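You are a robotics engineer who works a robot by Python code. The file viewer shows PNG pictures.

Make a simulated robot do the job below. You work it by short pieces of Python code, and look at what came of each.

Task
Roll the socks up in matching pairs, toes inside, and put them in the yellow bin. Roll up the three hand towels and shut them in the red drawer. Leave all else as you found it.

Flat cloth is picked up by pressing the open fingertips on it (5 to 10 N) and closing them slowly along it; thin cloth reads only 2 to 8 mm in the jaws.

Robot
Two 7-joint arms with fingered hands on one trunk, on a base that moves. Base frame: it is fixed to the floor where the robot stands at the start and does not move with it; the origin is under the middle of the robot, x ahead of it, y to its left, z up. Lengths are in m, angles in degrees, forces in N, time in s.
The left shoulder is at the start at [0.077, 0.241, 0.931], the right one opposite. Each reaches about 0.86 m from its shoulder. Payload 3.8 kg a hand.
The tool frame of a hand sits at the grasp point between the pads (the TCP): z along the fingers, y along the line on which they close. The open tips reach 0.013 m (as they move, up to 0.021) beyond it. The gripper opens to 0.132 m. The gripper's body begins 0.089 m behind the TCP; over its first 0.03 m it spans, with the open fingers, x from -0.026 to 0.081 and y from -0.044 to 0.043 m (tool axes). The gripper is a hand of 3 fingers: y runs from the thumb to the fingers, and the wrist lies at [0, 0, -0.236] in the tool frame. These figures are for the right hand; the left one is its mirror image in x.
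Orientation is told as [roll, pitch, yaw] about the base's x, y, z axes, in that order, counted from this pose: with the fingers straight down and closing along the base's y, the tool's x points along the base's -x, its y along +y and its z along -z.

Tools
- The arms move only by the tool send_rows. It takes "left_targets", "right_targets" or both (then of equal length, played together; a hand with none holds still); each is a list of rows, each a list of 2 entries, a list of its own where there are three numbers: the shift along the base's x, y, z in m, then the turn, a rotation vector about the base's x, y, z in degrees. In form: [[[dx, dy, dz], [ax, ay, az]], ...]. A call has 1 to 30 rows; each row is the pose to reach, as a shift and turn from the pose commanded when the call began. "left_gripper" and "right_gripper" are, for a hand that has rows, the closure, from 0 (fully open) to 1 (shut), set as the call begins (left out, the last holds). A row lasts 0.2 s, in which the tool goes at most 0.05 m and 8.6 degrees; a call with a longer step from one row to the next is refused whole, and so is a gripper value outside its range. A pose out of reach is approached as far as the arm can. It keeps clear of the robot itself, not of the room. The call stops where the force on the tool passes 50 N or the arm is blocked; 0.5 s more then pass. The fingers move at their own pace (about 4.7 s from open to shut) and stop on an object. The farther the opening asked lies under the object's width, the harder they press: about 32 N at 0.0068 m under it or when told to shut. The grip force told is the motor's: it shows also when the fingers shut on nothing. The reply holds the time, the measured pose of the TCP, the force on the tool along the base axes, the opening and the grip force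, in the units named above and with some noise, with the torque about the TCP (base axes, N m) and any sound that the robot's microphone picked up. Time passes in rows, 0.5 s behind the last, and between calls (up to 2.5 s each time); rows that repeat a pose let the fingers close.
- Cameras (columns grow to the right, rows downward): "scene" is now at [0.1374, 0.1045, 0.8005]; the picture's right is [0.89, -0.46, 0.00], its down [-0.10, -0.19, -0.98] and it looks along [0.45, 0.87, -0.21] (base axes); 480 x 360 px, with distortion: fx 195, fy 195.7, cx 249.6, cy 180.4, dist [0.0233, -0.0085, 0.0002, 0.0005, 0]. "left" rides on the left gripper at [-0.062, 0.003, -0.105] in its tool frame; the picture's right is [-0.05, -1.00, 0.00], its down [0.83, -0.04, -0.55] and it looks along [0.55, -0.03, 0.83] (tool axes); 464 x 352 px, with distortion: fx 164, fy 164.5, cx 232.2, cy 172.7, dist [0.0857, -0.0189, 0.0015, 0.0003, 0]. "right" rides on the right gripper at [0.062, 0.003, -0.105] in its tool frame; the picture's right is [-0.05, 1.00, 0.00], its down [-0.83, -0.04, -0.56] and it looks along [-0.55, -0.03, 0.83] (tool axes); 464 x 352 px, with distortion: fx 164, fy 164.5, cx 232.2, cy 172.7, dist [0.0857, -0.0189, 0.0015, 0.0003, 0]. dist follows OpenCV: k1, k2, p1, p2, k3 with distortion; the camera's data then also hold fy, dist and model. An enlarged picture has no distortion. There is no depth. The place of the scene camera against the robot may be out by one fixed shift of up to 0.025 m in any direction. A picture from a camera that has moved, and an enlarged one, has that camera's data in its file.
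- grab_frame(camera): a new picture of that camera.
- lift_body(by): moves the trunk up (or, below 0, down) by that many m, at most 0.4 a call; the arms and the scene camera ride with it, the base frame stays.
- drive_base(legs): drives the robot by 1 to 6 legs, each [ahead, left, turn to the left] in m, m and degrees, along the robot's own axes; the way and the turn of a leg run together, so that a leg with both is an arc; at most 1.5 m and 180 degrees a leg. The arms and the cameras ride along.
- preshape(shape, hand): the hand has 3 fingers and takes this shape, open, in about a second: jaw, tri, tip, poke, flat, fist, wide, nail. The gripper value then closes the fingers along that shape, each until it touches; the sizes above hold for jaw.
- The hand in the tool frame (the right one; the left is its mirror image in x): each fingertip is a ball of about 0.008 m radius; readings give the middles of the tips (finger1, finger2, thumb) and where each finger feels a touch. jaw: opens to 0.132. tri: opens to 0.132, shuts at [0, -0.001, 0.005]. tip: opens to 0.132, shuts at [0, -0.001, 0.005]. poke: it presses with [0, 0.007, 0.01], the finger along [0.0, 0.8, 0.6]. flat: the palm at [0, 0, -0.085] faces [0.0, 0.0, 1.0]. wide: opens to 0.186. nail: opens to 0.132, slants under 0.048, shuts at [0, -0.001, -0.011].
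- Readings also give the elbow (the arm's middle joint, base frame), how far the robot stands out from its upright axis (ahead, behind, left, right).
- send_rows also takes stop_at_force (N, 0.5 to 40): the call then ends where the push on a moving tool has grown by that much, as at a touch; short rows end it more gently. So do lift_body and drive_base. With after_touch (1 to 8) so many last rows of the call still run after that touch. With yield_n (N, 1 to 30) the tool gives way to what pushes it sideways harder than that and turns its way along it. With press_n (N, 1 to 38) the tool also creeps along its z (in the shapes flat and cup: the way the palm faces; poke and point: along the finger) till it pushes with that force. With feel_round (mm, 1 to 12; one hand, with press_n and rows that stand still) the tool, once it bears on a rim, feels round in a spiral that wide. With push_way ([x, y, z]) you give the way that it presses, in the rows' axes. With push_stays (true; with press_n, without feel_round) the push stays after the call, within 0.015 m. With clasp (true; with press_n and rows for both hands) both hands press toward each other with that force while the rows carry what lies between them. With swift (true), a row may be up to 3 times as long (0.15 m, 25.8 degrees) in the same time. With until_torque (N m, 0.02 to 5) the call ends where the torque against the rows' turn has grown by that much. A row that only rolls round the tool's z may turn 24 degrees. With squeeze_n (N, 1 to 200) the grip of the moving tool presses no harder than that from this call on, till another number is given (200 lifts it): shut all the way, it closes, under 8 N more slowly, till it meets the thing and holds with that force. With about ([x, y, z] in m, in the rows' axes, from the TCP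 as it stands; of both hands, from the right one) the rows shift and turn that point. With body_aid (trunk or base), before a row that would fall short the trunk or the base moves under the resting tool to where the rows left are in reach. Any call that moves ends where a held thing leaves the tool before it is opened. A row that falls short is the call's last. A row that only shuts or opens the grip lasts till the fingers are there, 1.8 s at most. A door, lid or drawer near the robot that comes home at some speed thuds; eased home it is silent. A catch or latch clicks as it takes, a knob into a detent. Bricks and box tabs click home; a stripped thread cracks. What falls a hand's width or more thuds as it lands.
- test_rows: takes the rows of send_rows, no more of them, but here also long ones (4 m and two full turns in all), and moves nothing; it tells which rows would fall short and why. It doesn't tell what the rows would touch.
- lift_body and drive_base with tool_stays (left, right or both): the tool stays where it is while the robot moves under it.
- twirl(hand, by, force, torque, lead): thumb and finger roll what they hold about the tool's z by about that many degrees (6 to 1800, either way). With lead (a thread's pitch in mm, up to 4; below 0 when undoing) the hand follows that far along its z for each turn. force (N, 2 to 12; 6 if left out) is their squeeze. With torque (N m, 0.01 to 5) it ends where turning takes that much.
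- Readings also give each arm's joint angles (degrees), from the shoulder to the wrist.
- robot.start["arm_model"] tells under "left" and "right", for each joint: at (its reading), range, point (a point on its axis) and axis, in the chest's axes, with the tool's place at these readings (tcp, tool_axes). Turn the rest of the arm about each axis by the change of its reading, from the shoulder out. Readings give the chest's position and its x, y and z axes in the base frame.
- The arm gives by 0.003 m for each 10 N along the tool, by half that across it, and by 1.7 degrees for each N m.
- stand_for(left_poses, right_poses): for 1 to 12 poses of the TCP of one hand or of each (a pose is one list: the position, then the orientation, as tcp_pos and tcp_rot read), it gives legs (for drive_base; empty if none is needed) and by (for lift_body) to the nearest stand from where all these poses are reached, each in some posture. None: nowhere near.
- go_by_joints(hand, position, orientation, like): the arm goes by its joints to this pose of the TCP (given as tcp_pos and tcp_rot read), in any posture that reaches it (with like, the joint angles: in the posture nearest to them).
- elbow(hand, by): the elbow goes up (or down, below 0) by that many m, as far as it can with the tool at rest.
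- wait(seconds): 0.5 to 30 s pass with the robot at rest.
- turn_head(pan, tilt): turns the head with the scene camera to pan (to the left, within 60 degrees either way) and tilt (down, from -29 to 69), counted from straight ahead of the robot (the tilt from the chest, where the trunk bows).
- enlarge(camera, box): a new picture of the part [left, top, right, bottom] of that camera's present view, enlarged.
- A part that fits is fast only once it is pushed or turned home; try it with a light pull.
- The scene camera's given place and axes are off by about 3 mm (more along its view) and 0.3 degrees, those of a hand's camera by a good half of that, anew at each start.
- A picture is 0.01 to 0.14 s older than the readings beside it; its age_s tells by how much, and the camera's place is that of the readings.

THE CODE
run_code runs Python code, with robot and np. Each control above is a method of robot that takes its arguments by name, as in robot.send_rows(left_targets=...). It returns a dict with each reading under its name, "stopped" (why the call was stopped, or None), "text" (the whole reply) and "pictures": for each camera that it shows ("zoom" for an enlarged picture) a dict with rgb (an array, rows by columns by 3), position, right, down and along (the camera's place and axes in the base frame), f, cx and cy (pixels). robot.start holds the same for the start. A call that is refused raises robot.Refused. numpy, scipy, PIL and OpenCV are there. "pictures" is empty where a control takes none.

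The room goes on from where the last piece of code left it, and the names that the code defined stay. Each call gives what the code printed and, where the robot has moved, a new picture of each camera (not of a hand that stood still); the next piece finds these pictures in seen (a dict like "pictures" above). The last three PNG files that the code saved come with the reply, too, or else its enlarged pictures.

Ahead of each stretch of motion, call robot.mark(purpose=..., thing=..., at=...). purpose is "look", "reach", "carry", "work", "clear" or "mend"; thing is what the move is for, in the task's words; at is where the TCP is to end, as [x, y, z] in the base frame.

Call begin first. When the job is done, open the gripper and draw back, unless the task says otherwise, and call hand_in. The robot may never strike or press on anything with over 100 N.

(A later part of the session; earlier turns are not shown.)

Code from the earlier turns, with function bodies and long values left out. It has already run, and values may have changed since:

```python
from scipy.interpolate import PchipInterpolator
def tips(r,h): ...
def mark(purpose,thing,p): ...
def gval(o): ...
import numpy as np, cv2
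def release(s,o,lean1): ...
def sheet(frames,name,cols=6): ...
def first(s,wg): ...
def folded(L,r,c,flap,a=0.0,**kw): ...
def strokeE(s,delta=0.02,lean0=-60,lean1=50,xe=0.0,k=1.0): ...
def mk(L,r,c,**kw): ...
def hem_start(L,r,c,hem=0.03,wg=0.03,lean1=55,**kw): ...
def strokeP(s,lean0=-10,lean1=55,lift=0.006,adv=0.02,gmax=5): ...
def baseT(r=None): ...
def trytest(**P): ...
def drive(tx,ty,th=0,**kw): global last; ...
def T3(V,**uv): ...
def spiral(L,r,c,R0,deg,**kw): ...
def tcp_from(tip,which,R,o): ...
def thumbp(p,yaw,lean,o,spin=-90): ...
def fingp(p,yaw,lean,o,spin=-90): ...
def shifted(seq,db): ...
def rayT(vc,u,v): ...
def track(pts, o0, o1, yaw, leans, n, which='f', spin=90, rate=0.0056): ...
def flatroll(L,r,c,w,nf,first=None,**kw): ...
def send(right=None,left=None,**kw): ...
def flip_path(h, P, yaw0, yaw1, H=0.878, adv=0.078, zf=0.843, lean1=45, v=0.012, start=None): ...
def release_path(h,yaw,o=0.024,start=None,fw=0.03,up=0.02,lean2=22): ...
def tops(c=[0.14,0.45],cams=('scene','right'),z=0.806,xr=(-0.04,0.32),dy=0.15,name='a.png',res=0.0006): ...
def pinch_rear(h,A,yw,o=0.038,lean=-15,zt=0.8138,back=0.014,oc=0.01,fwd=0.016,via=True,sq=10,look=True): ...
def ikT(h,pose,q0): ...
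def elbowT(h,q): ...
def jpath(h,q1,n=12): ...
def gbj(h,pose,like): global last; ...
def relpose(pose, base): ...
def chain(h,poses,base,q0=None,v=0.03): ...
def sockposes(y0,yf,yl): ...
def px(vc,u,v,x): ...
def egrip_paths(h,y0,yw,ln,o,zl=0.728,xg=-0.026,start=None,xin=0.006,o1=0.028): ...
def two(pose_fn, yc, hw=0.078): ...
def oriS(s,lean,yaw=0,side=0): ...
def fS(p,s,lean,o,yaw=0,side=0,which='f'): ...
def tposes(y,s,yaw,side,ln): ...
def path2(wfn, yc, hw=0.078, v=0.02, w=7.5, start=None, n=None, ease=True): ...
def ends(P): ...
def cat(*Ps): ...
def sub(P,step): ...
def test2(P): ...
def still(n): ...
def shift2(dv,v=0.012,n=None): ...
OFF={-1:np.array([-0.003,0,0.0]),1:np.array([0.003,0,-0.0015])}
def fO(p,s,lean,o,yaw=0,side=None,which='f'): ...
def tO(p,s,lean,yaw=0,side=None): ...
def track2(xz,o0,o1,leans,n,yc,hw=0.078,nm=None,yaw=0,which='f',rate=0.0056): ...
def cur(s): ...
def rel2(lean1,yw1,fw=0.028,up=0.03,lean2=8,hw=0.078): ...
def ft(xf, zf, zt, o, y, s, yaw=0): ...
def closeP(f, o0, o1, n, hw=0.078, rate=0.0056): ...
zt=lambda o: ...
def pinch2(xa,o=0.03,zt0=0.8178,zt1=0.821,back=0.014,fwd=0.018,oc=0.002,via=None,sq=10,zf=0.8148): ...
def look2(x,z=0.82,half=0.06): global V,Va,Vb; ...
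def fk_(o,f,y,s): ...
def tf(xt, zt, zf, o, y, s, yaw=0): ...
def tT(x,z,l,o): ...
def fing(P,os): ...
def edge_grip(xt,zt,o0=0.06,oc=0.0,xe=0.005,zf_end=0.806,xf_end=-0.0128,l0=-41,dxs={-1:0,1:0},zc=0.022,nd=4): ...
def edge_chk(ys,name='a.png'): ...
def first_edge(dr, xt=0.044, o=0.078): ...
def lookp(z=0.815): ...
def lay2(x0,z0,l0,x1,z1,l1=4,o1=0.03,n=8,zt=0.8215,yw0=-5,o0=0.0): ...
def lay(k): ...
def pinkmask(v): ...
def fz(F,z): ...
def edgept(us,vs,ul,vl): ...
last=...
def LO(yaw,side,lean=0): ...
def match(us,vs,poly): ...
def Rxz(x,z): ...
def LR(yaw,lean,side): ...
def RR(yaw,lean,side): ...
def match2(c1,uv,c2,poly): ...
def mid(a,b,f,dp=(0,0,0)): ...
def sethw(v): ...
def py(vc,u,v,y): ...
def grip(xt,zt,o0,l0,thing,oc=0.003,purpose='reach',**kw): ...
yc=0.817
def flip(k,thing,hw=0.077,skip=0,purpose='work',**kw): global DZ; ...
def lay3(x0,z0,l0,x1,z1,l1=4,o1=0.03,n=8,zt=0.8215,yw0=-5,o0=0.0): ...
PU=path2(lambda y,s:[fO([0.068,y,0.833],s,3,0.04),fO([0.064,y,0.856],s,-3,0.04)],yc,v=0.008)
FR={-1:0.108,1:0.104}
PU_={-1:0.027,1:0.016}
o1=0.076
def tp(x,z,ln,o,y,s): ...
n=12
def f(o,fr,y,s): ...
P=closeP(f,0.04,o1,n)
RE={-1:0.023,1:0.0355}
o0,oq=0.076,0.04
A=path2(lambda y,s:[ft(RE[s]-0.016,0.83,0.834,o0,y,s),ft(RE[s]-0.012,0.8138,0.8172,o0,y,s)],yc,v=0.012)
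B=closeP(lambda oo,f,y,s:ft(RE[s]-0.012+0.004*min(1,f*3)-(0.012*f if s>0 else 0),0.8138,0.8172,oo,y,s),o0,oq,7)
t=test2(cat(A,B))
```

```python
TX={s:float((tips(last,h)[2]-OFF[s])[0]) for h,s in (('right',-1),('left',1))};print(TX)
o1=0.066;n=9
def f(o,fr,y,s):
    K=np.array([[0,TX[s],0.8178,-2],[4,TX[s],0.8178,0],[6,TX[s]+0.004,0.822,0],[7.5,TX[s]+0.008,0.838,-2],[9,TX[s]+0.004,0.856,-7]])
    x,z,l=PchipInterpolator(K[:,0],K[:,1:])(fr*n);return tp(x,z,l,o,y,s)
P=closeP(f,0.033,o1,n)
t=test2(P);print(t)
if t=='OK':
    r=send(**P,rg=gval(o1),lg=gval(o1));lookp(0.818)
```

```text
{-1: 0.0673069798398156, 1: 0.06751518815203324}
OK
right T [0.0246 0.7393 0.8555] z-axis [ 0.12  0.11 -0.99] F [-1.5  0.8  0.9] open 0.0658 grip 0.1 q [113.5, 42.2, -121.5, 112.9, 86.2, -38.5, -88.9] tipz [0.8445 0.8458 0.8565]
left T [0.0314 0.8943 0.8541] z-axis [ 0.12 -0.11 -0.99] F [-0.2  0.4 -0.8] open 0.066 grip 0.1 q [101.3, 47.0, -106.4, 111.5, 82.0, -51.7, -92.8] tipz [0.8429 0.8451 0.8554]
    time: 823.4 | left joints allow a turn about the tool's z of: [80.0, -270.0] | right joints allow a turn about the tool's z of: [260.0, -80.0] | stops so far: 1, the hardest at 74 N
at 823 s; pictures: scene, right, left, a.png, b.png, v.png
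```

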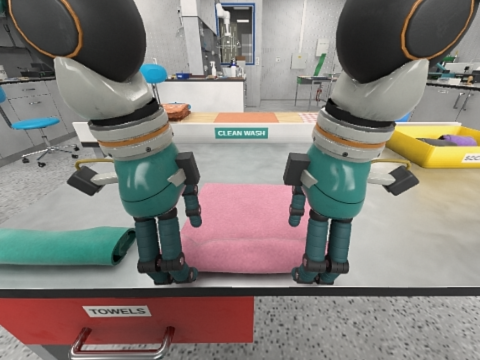

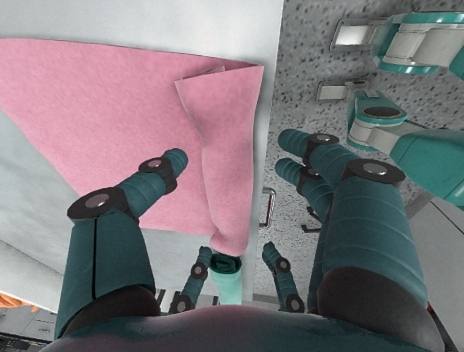

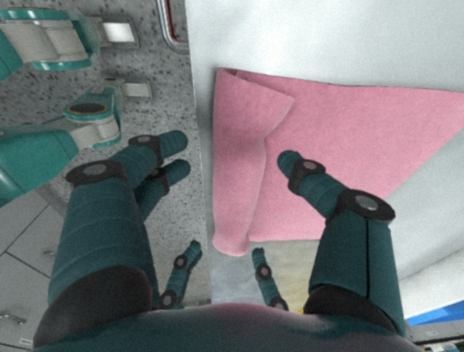

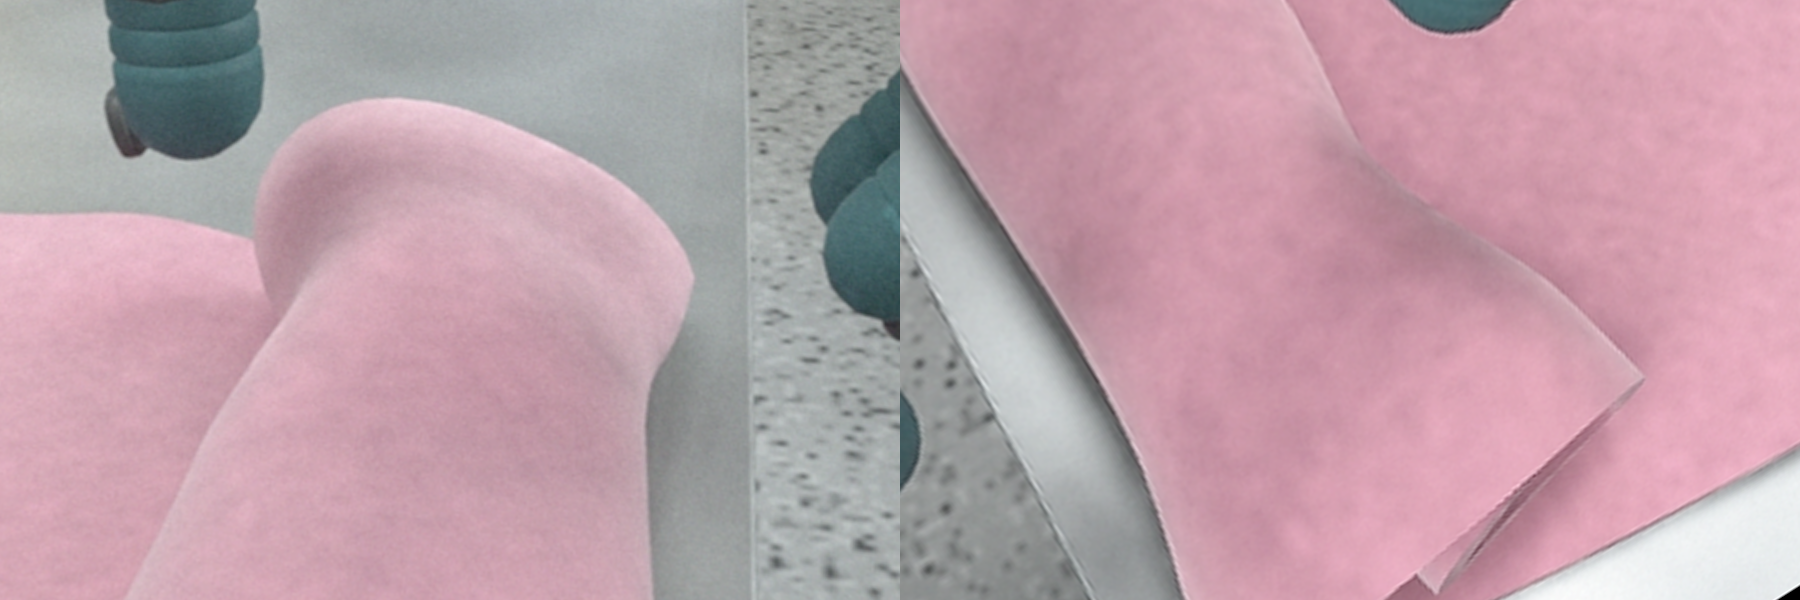

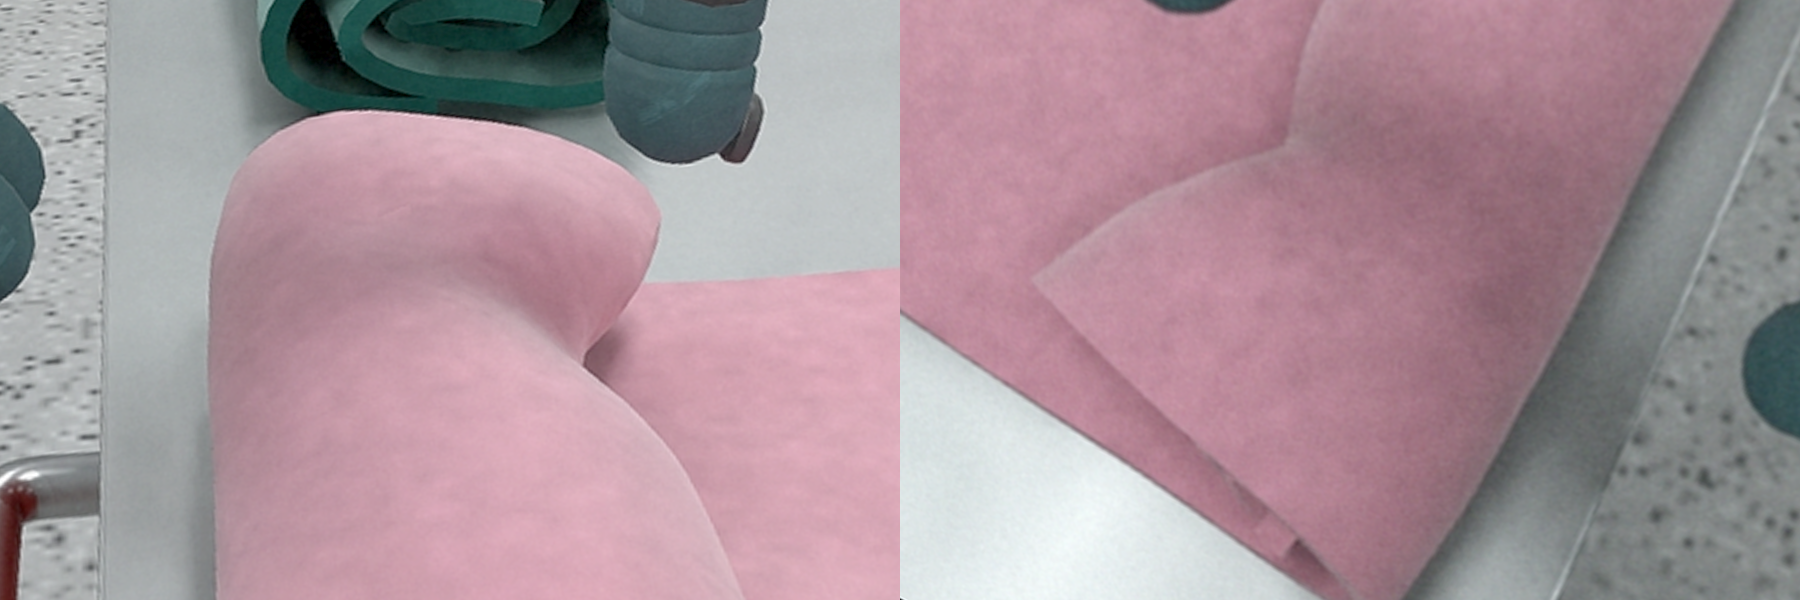

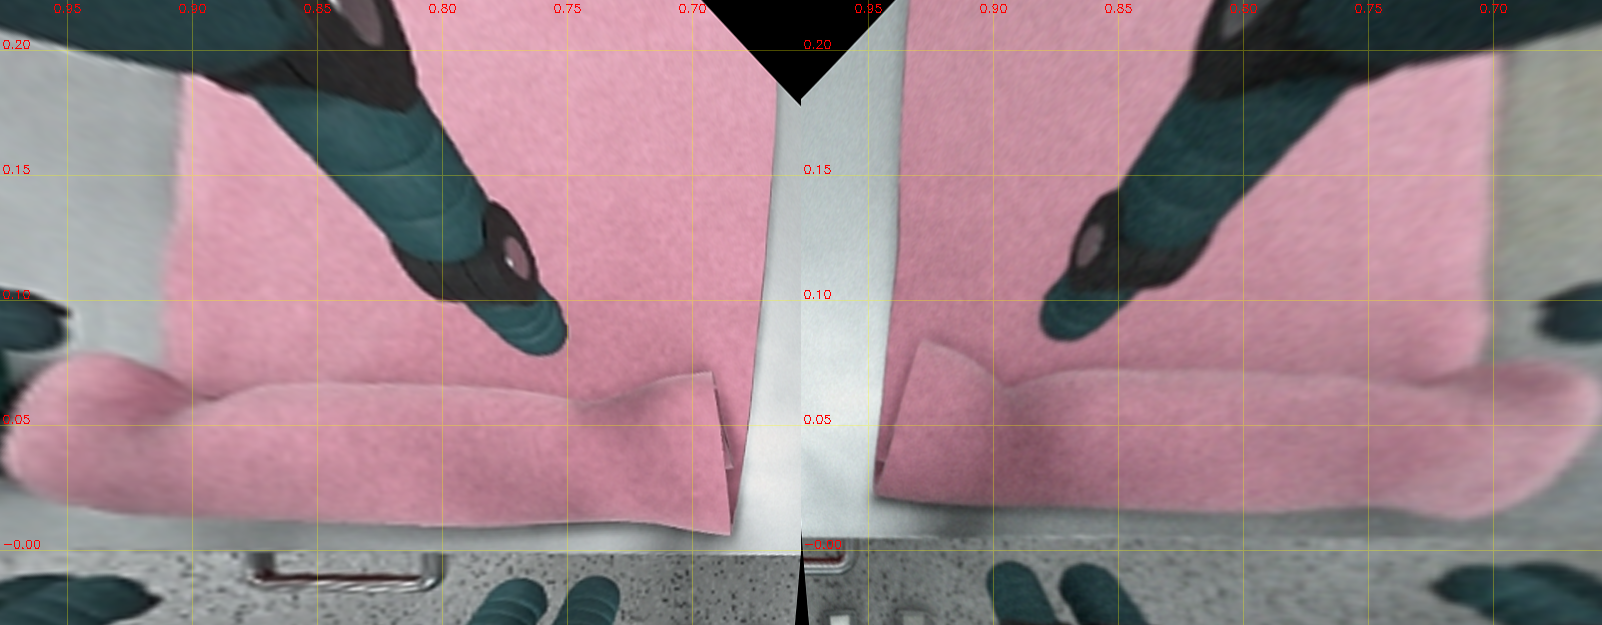

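```python
def edge_grip(xt,zt,o0=0.06,oc=0.0,xe=0.005,zf_end=0.806,xf_end=-0.0128,l0=-41,dxs={-1:0,1:0},zc=0.022,nd=4):
    W=lambda y,s:([fO([-0.002,y,zt+zc],s,-13,o0)] if zc else [])+[fO([xt+dxs[s]+0.002,y,zt+0.032],s,l0+14,o0,which='t'),fO([xt+dxs[s],y,zt+0.015],s,l0+3,o0,which='t'),fO([xt+dxs[s],y,zt],s,l0,o0,which='t')]
    A=path2(W,yc,v=0.018)
    n=int(np.ceil((o0-oc)/0.0056))+2;d=oc+0.0165
    xl,zl=xf_end+d*np.cos(np.radians(50)),zf_end+d*np.sin(np.radians(50))
    def f(o,fr,y,s):
        K=np.array([[0,xt+dxs[s],zt,l0],[nd,xe+0.002,zt,-46],[n-5.5,xe-0.001,zt,-50],[n-2,xl,zl,-50],[n,xl,zl+0.0005,-50]]);x,z,l=PchipInterpolator(K[:,0],K[:,1:])(fr*n)
        return fO([x,y,z],s,l,o,which='t')
    return A,closeP(f,o0,oc,n)
yc=0.815
r=grip(0.042,0.823,0.068,-37,'pink hand towel',oc=0.005,xf_end=-0.0142,zf_end=0.8082,xe=0.004,zc=0,nd=5)
```

```text
finger x at touchdown [-0.0294 -0.0262 -0.0249 -0.0294 -0.0262 -0.0249]
press [-1.4, 0.1, 1.8] [0.0, 0.0, 0.1]
right T [-0.0141  0.7376  0.8188] z-axis [ 0.76  0.11 -0.64] F [-1.2  1.1  0.5] open 0.0103 grip 6.9 q [93.0, 27.9, -126.8, 131.8, 9.9, -91.7, -33.1] tipz [0.8121 0.8128 0.8307]
left T [-0.0078  0.8924  0.8178] z-axis [ 0.76 -0.11 -0.64] F [ 0.3 -0.5 -0.7] open 0.0133 grip 6.8 q [84.9, 33.6, -118.5, 131.1, 6.6, -91.9, -44.2] tipz [0.8069 0.8094 0.8287]
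    time: 828.8 | left joints allow a turn about the tool's z of: [170.0, -310.0] | right joints allow a turn about the tool's z of: [330.0, -170.0] | stops so far: 1, the hardest at 74 N
at 829 s; pictures: scene, right, left, v.png, a.png, b.png
```

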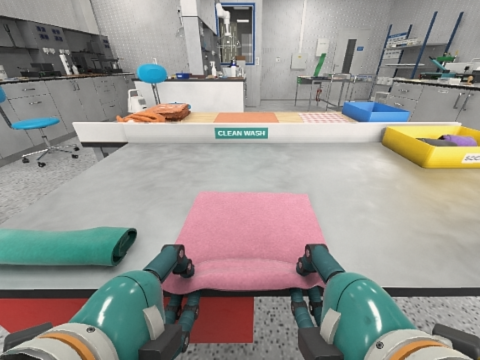

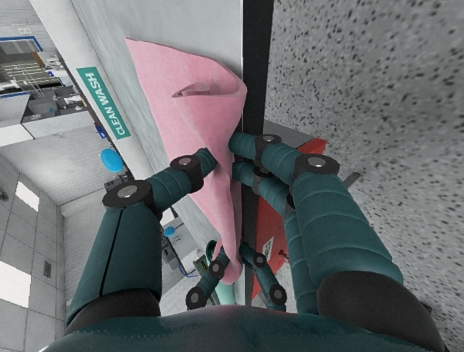

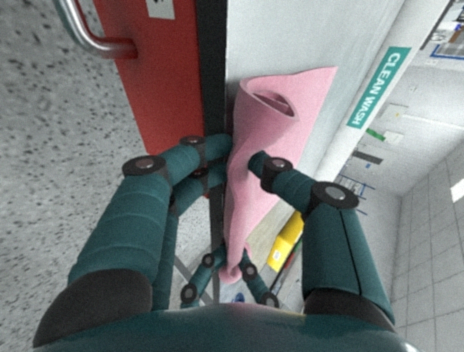

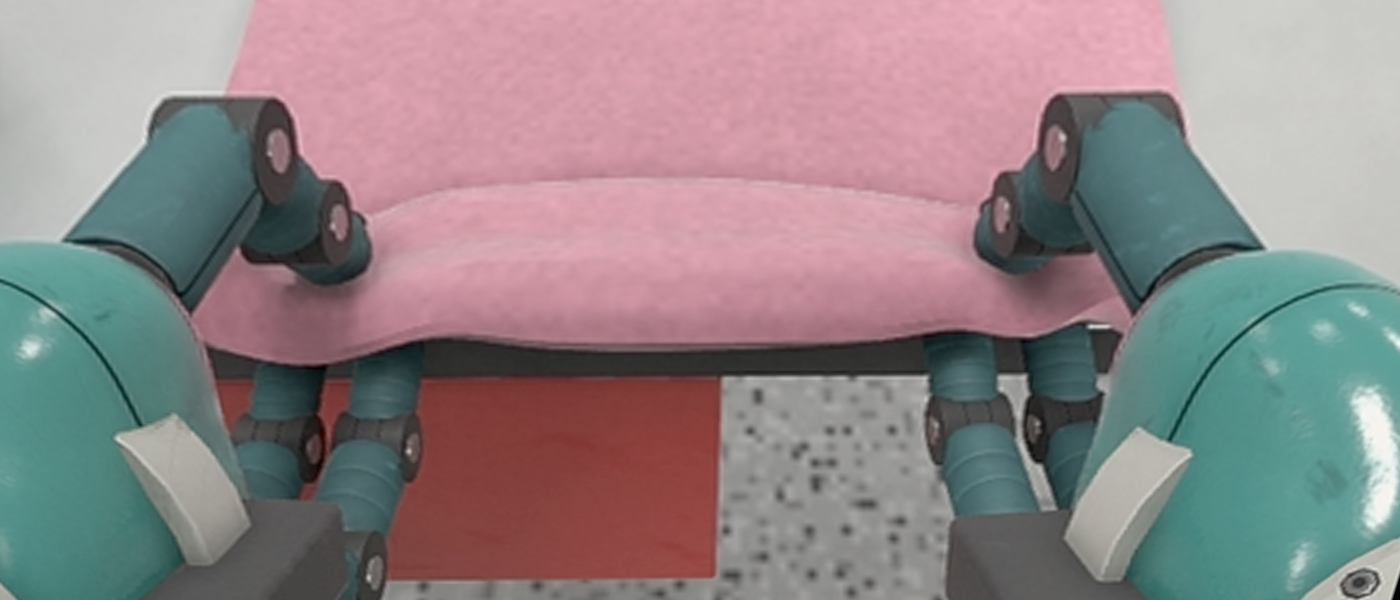

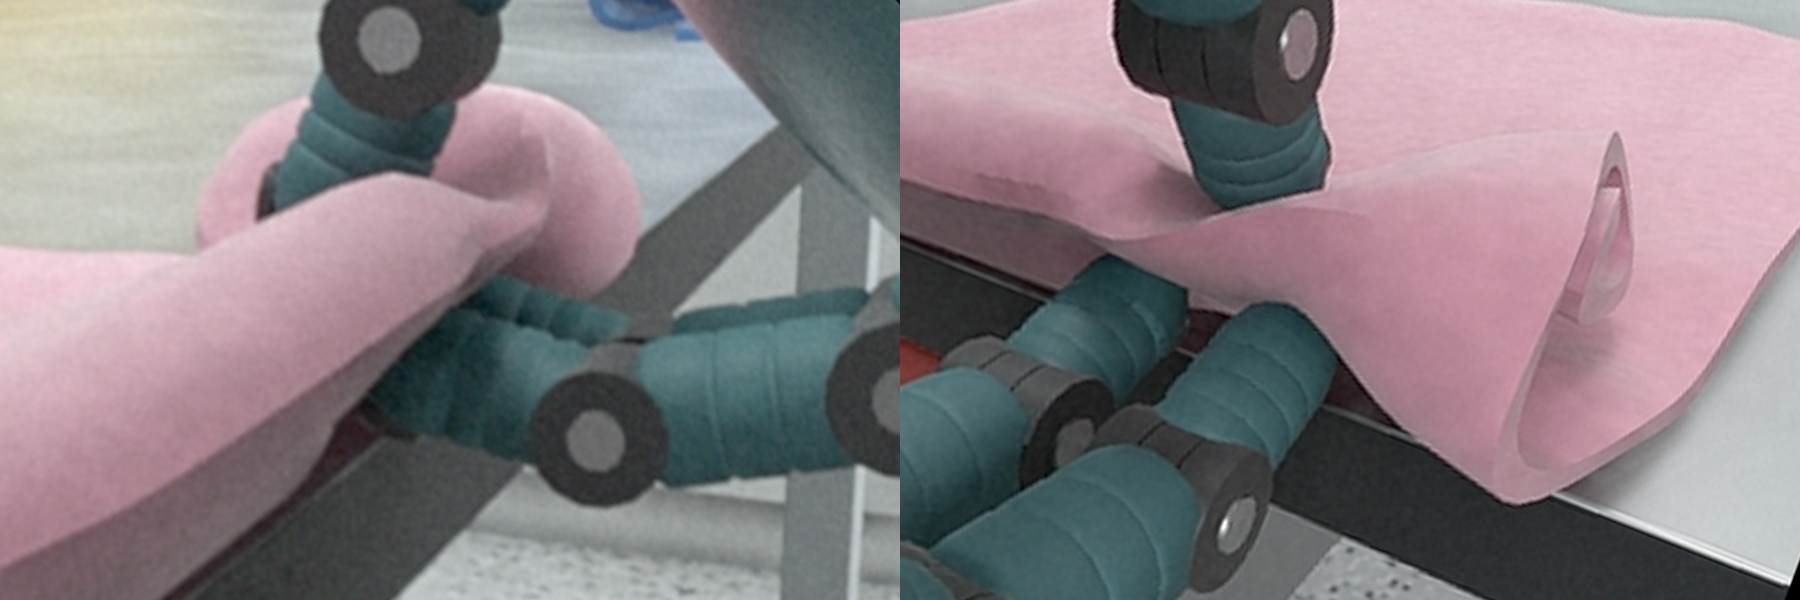

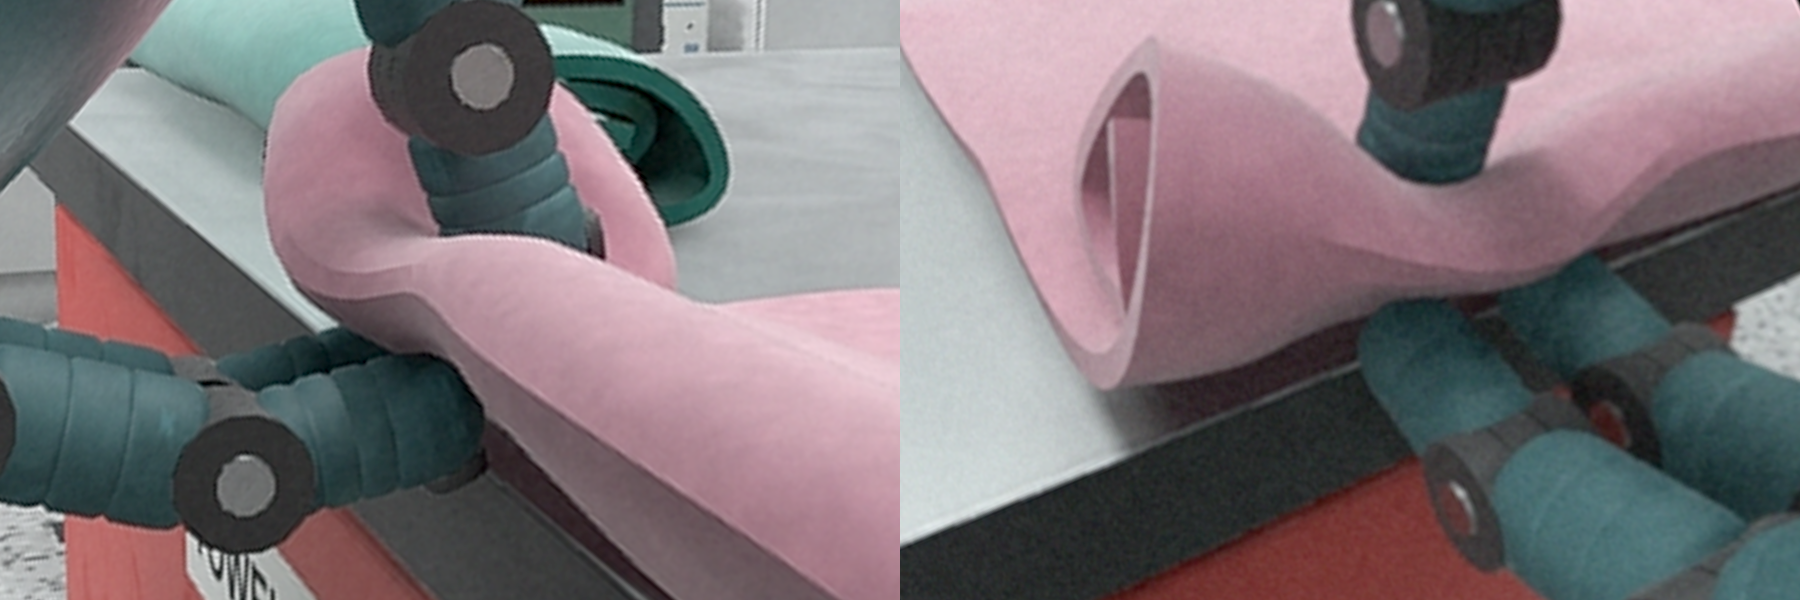

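```python
r=flip(4,'pink hand towel');look2(0.055,0.826,0.06)
```

```text
raise {-1: np.float64(0.0030424798797401564), 1: np.float64(0.0007261841139872827)}
right T [0.0537 0.7382 0.8461] z-axis [-0.64  0.16 -0.75] F [-1.9  2.   1.1] open 0.009 grip 6.9 q [90.2, 22.9, -105.3, 42.3, 140.9, -93.8, -145.4] tipz [0.8466 0.8467 0.833 ]
left T [0.0594 0.8918 0.8424] z-axis [-0.64 -0.16 -0.75] F [-0.2 -0.  -0.5] open 0.011 grip 7.1 q [86.5, 21.1, -95.6, 37.4, 131.8, -98.1, -144.7] tipz [0.8438 0.8457 0.8299]
    time: 831.9 | left joints allow a turn about the tool's z of: [30.0, -320.0] | right joints allow a turn about the tool's z of: [320.0, -30.0] | stops so far: 1, the hardest at 74 N
at 832 s; pictures: scene, right, left, v.png, a.png, b.png
```

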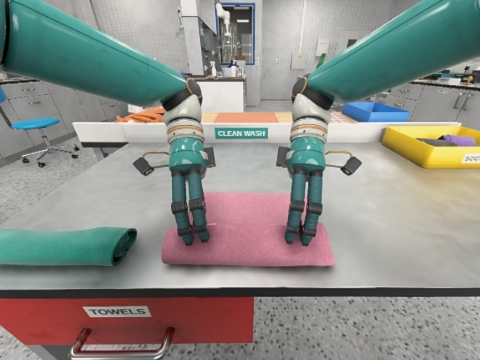

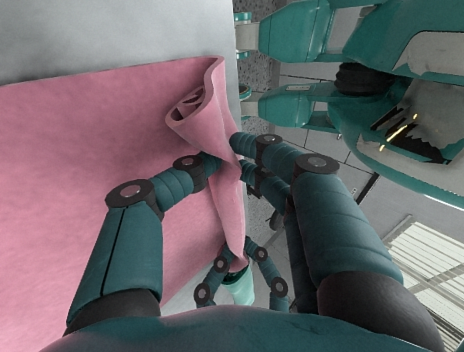

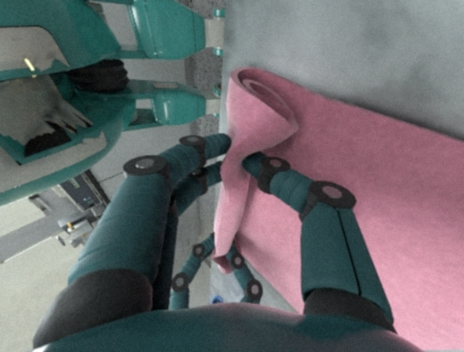

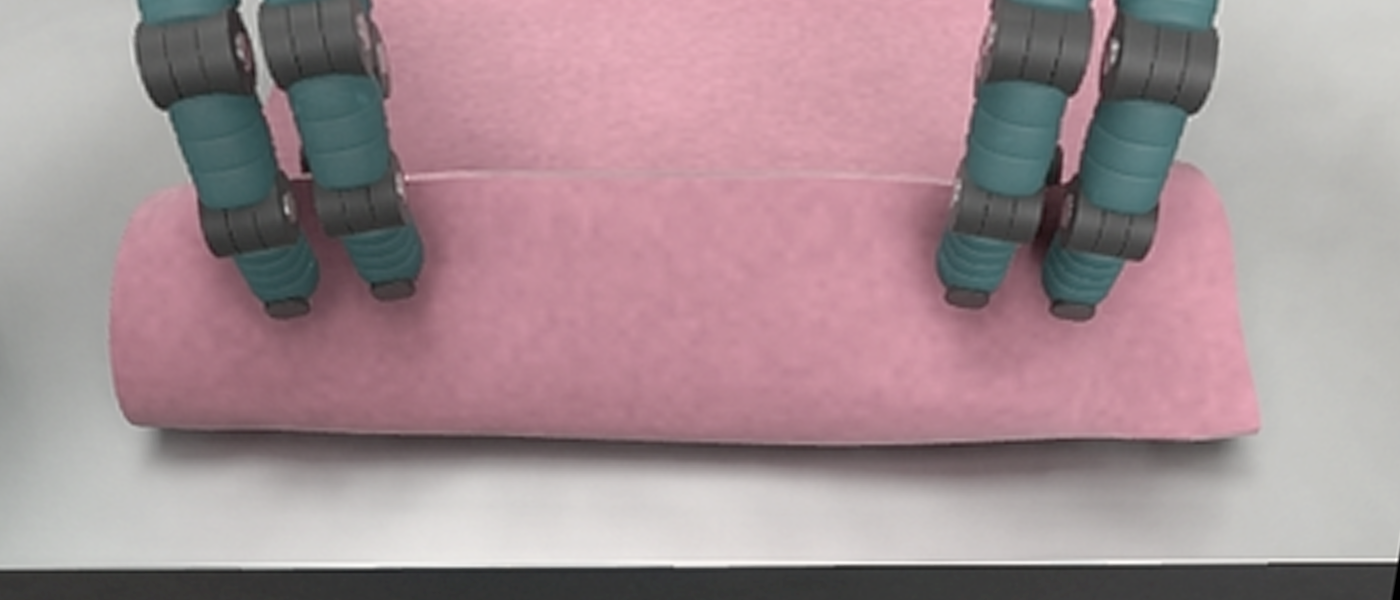

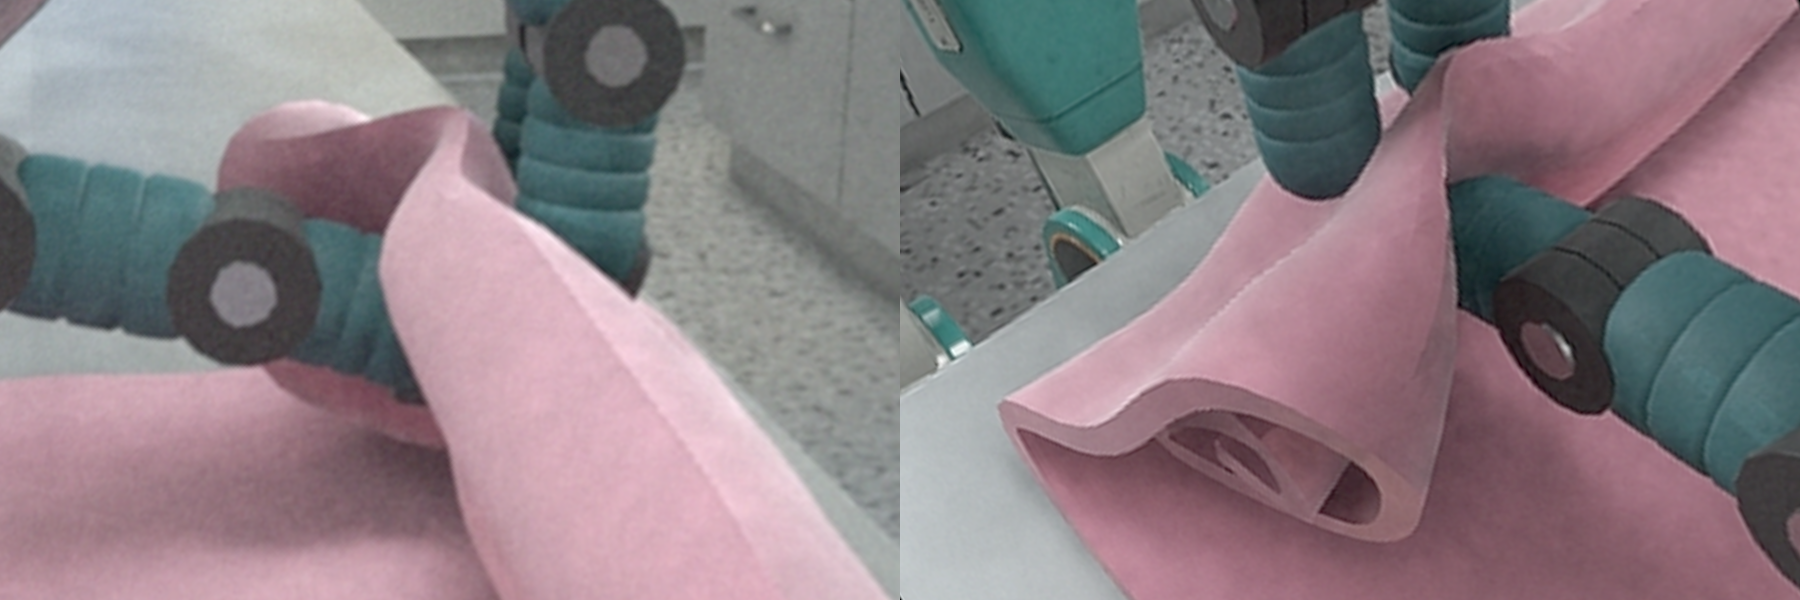

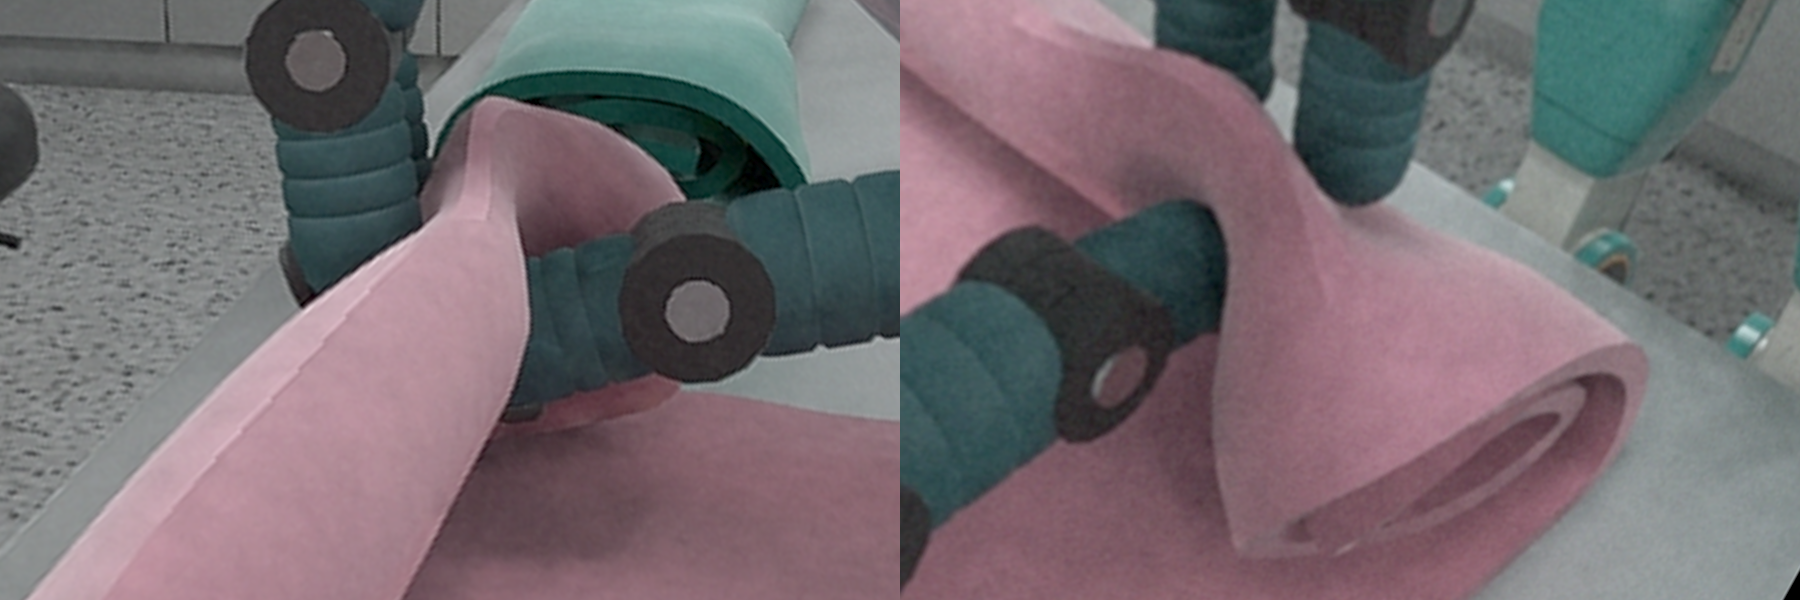

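```python
PL=lay3(0.048,0.8455,41,0.064,0.833,o1=0.042,n=8,zt=0.8245,o0=0.01)
PU=path2(lambda y,s:[fO([0.062,y,0.864],s,-3,0.042)],yc,v=0.011,start=ends(PL))
t=test2(cat(PL,PU));print(t)
if t=='OK':
    r=send(**cat(PL,PU),rg=gval(0.042),lg=gval(0.042));lookp(0.82)
```

```text
OK
right T [0.0865 0.7367 0.8698] z-axis [ 0.05  0.11 -0.99] F [-1.6  0.5  0.5] open 0.0423 grip 0.1 q [109.2, 42.0, -115.2, 95.7, 106.4, -46.5, -114.5] tipz [0.8621 0.8647 0.8672]
left T [0.0929 0.8926 0.8692] z-axis [ 0.05 -0.1  -0.99] F [ 0.2  0.4 -0.7] open 0.043 grip 0.0 q [103.4, 43.2, -106.9, 94.1, 100.8, -52.8, -113.3] tipz [0.8615 0.8635 0.8675]
    time: 835.1 | left joints allow a turn about the tool's z of: [60.0, -320.0] | right joints allow a turn about the tool's z of: [320.0, -60.0] | stops so far: 1, the hardest at 74 N
at 835 s; pictures: scene, right, left, a.png, b.png, v.png
```

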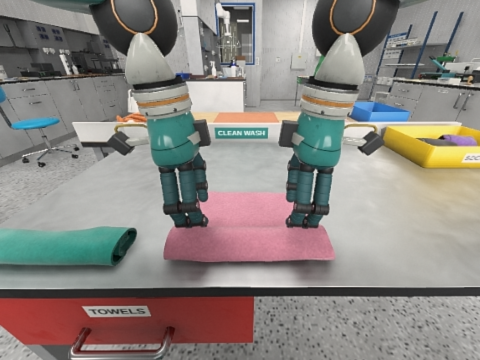

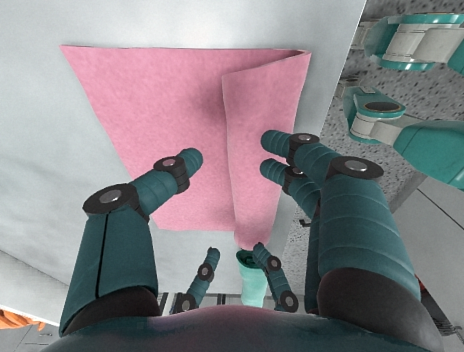

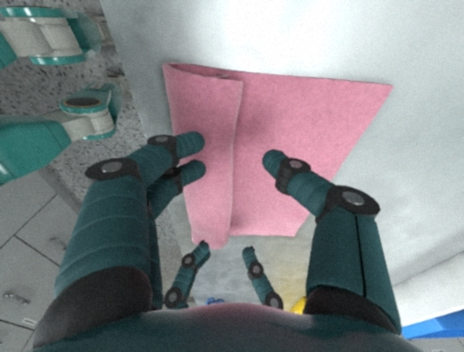

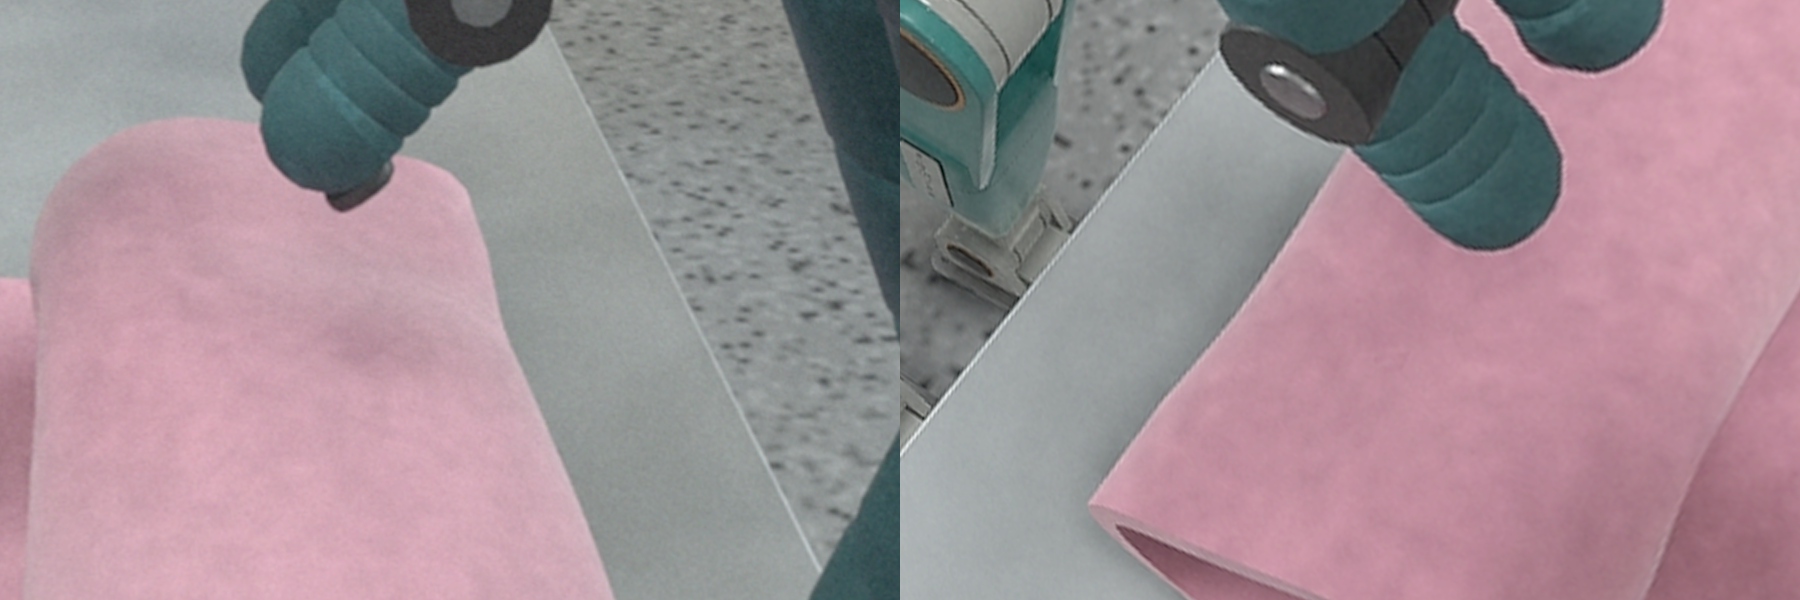

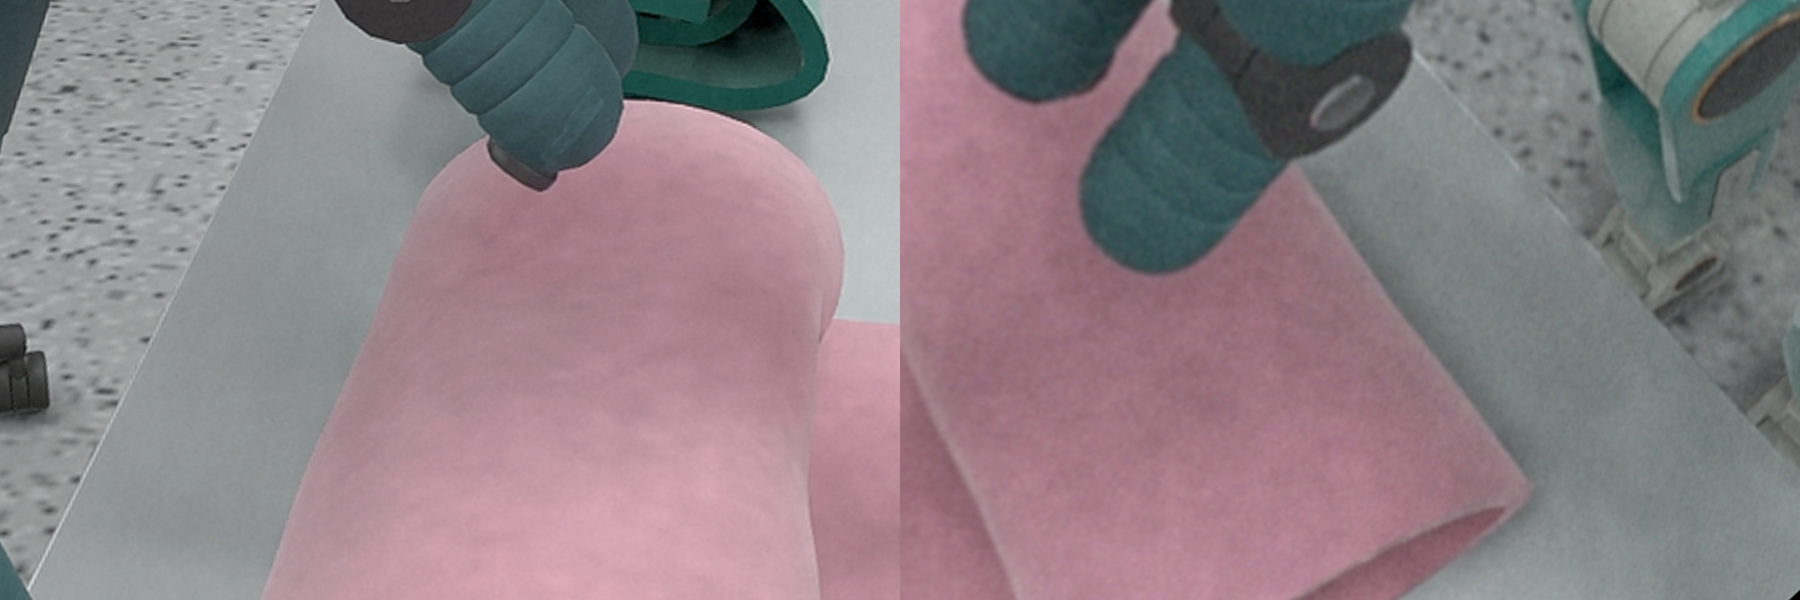

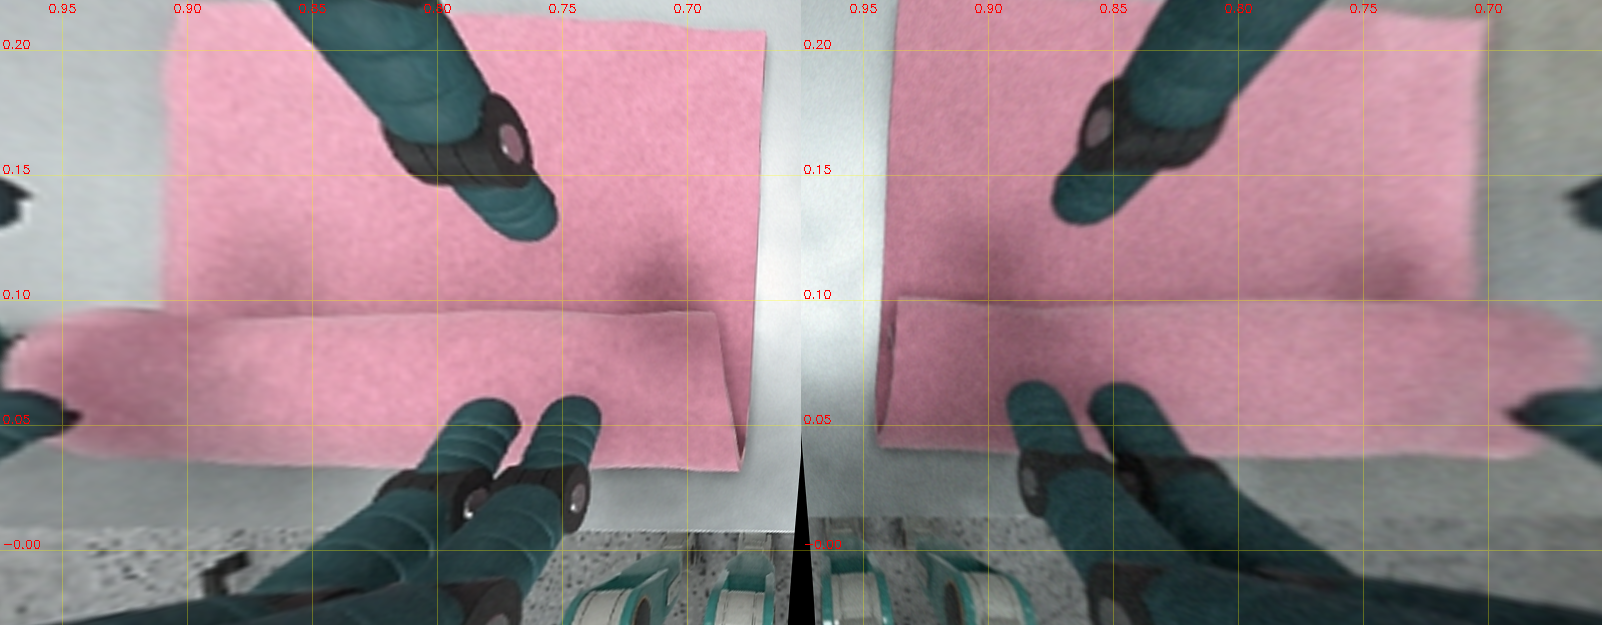

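```python
yc=0.813
r=grip(0.065,0.8265,0.08,-29,'pink hand towel',oc=0.006,xf_end=-0.0142,zf_end=0.8088,xe=0.004,zc=0.033,nd=7,dxs={-1:0,1:0.001})
```

```text
finger x at touchdown [-0.0226 -0.0201 -0.0189 -0.0216 -0.0191 -0.0179]
press [-1.7, 0.2, 2.4] [-0.1, 0.2, 0.2]
right T [-0.0139  0.7352  0.8199] z-axis [ 0.76  0.11 -0.64] F [-1.2  0.5  0.3] open 0.0046 grip 1.5 q [92.9, 28.7, -126.9, 132.3, 9.2, -91.5, -33.4] tipz [0.8125 0.8152 0.8294]
left T [-0.0076  0.8901  0.8187] z-axis [ 0.76 -0.11 -0.64] F [ 0.1  0.1 -0.4] open 0.0076 grip 7.1 q [88.7, 31.0, -121.7, 130.9, 8.6, -91.7, -39.5] tipz [0.8124 0.8149 0.8284]
    time: 841.0 | left joints allow a turn about the tool's z of: [170.0, -320.0] | right joints allow a turn about the tool's z of: [330.0, -170.0] | stops so far: 1, the hardest at 74 N
at 841 s; pictures: scene, right, left, v.png, a.png, b.png
```

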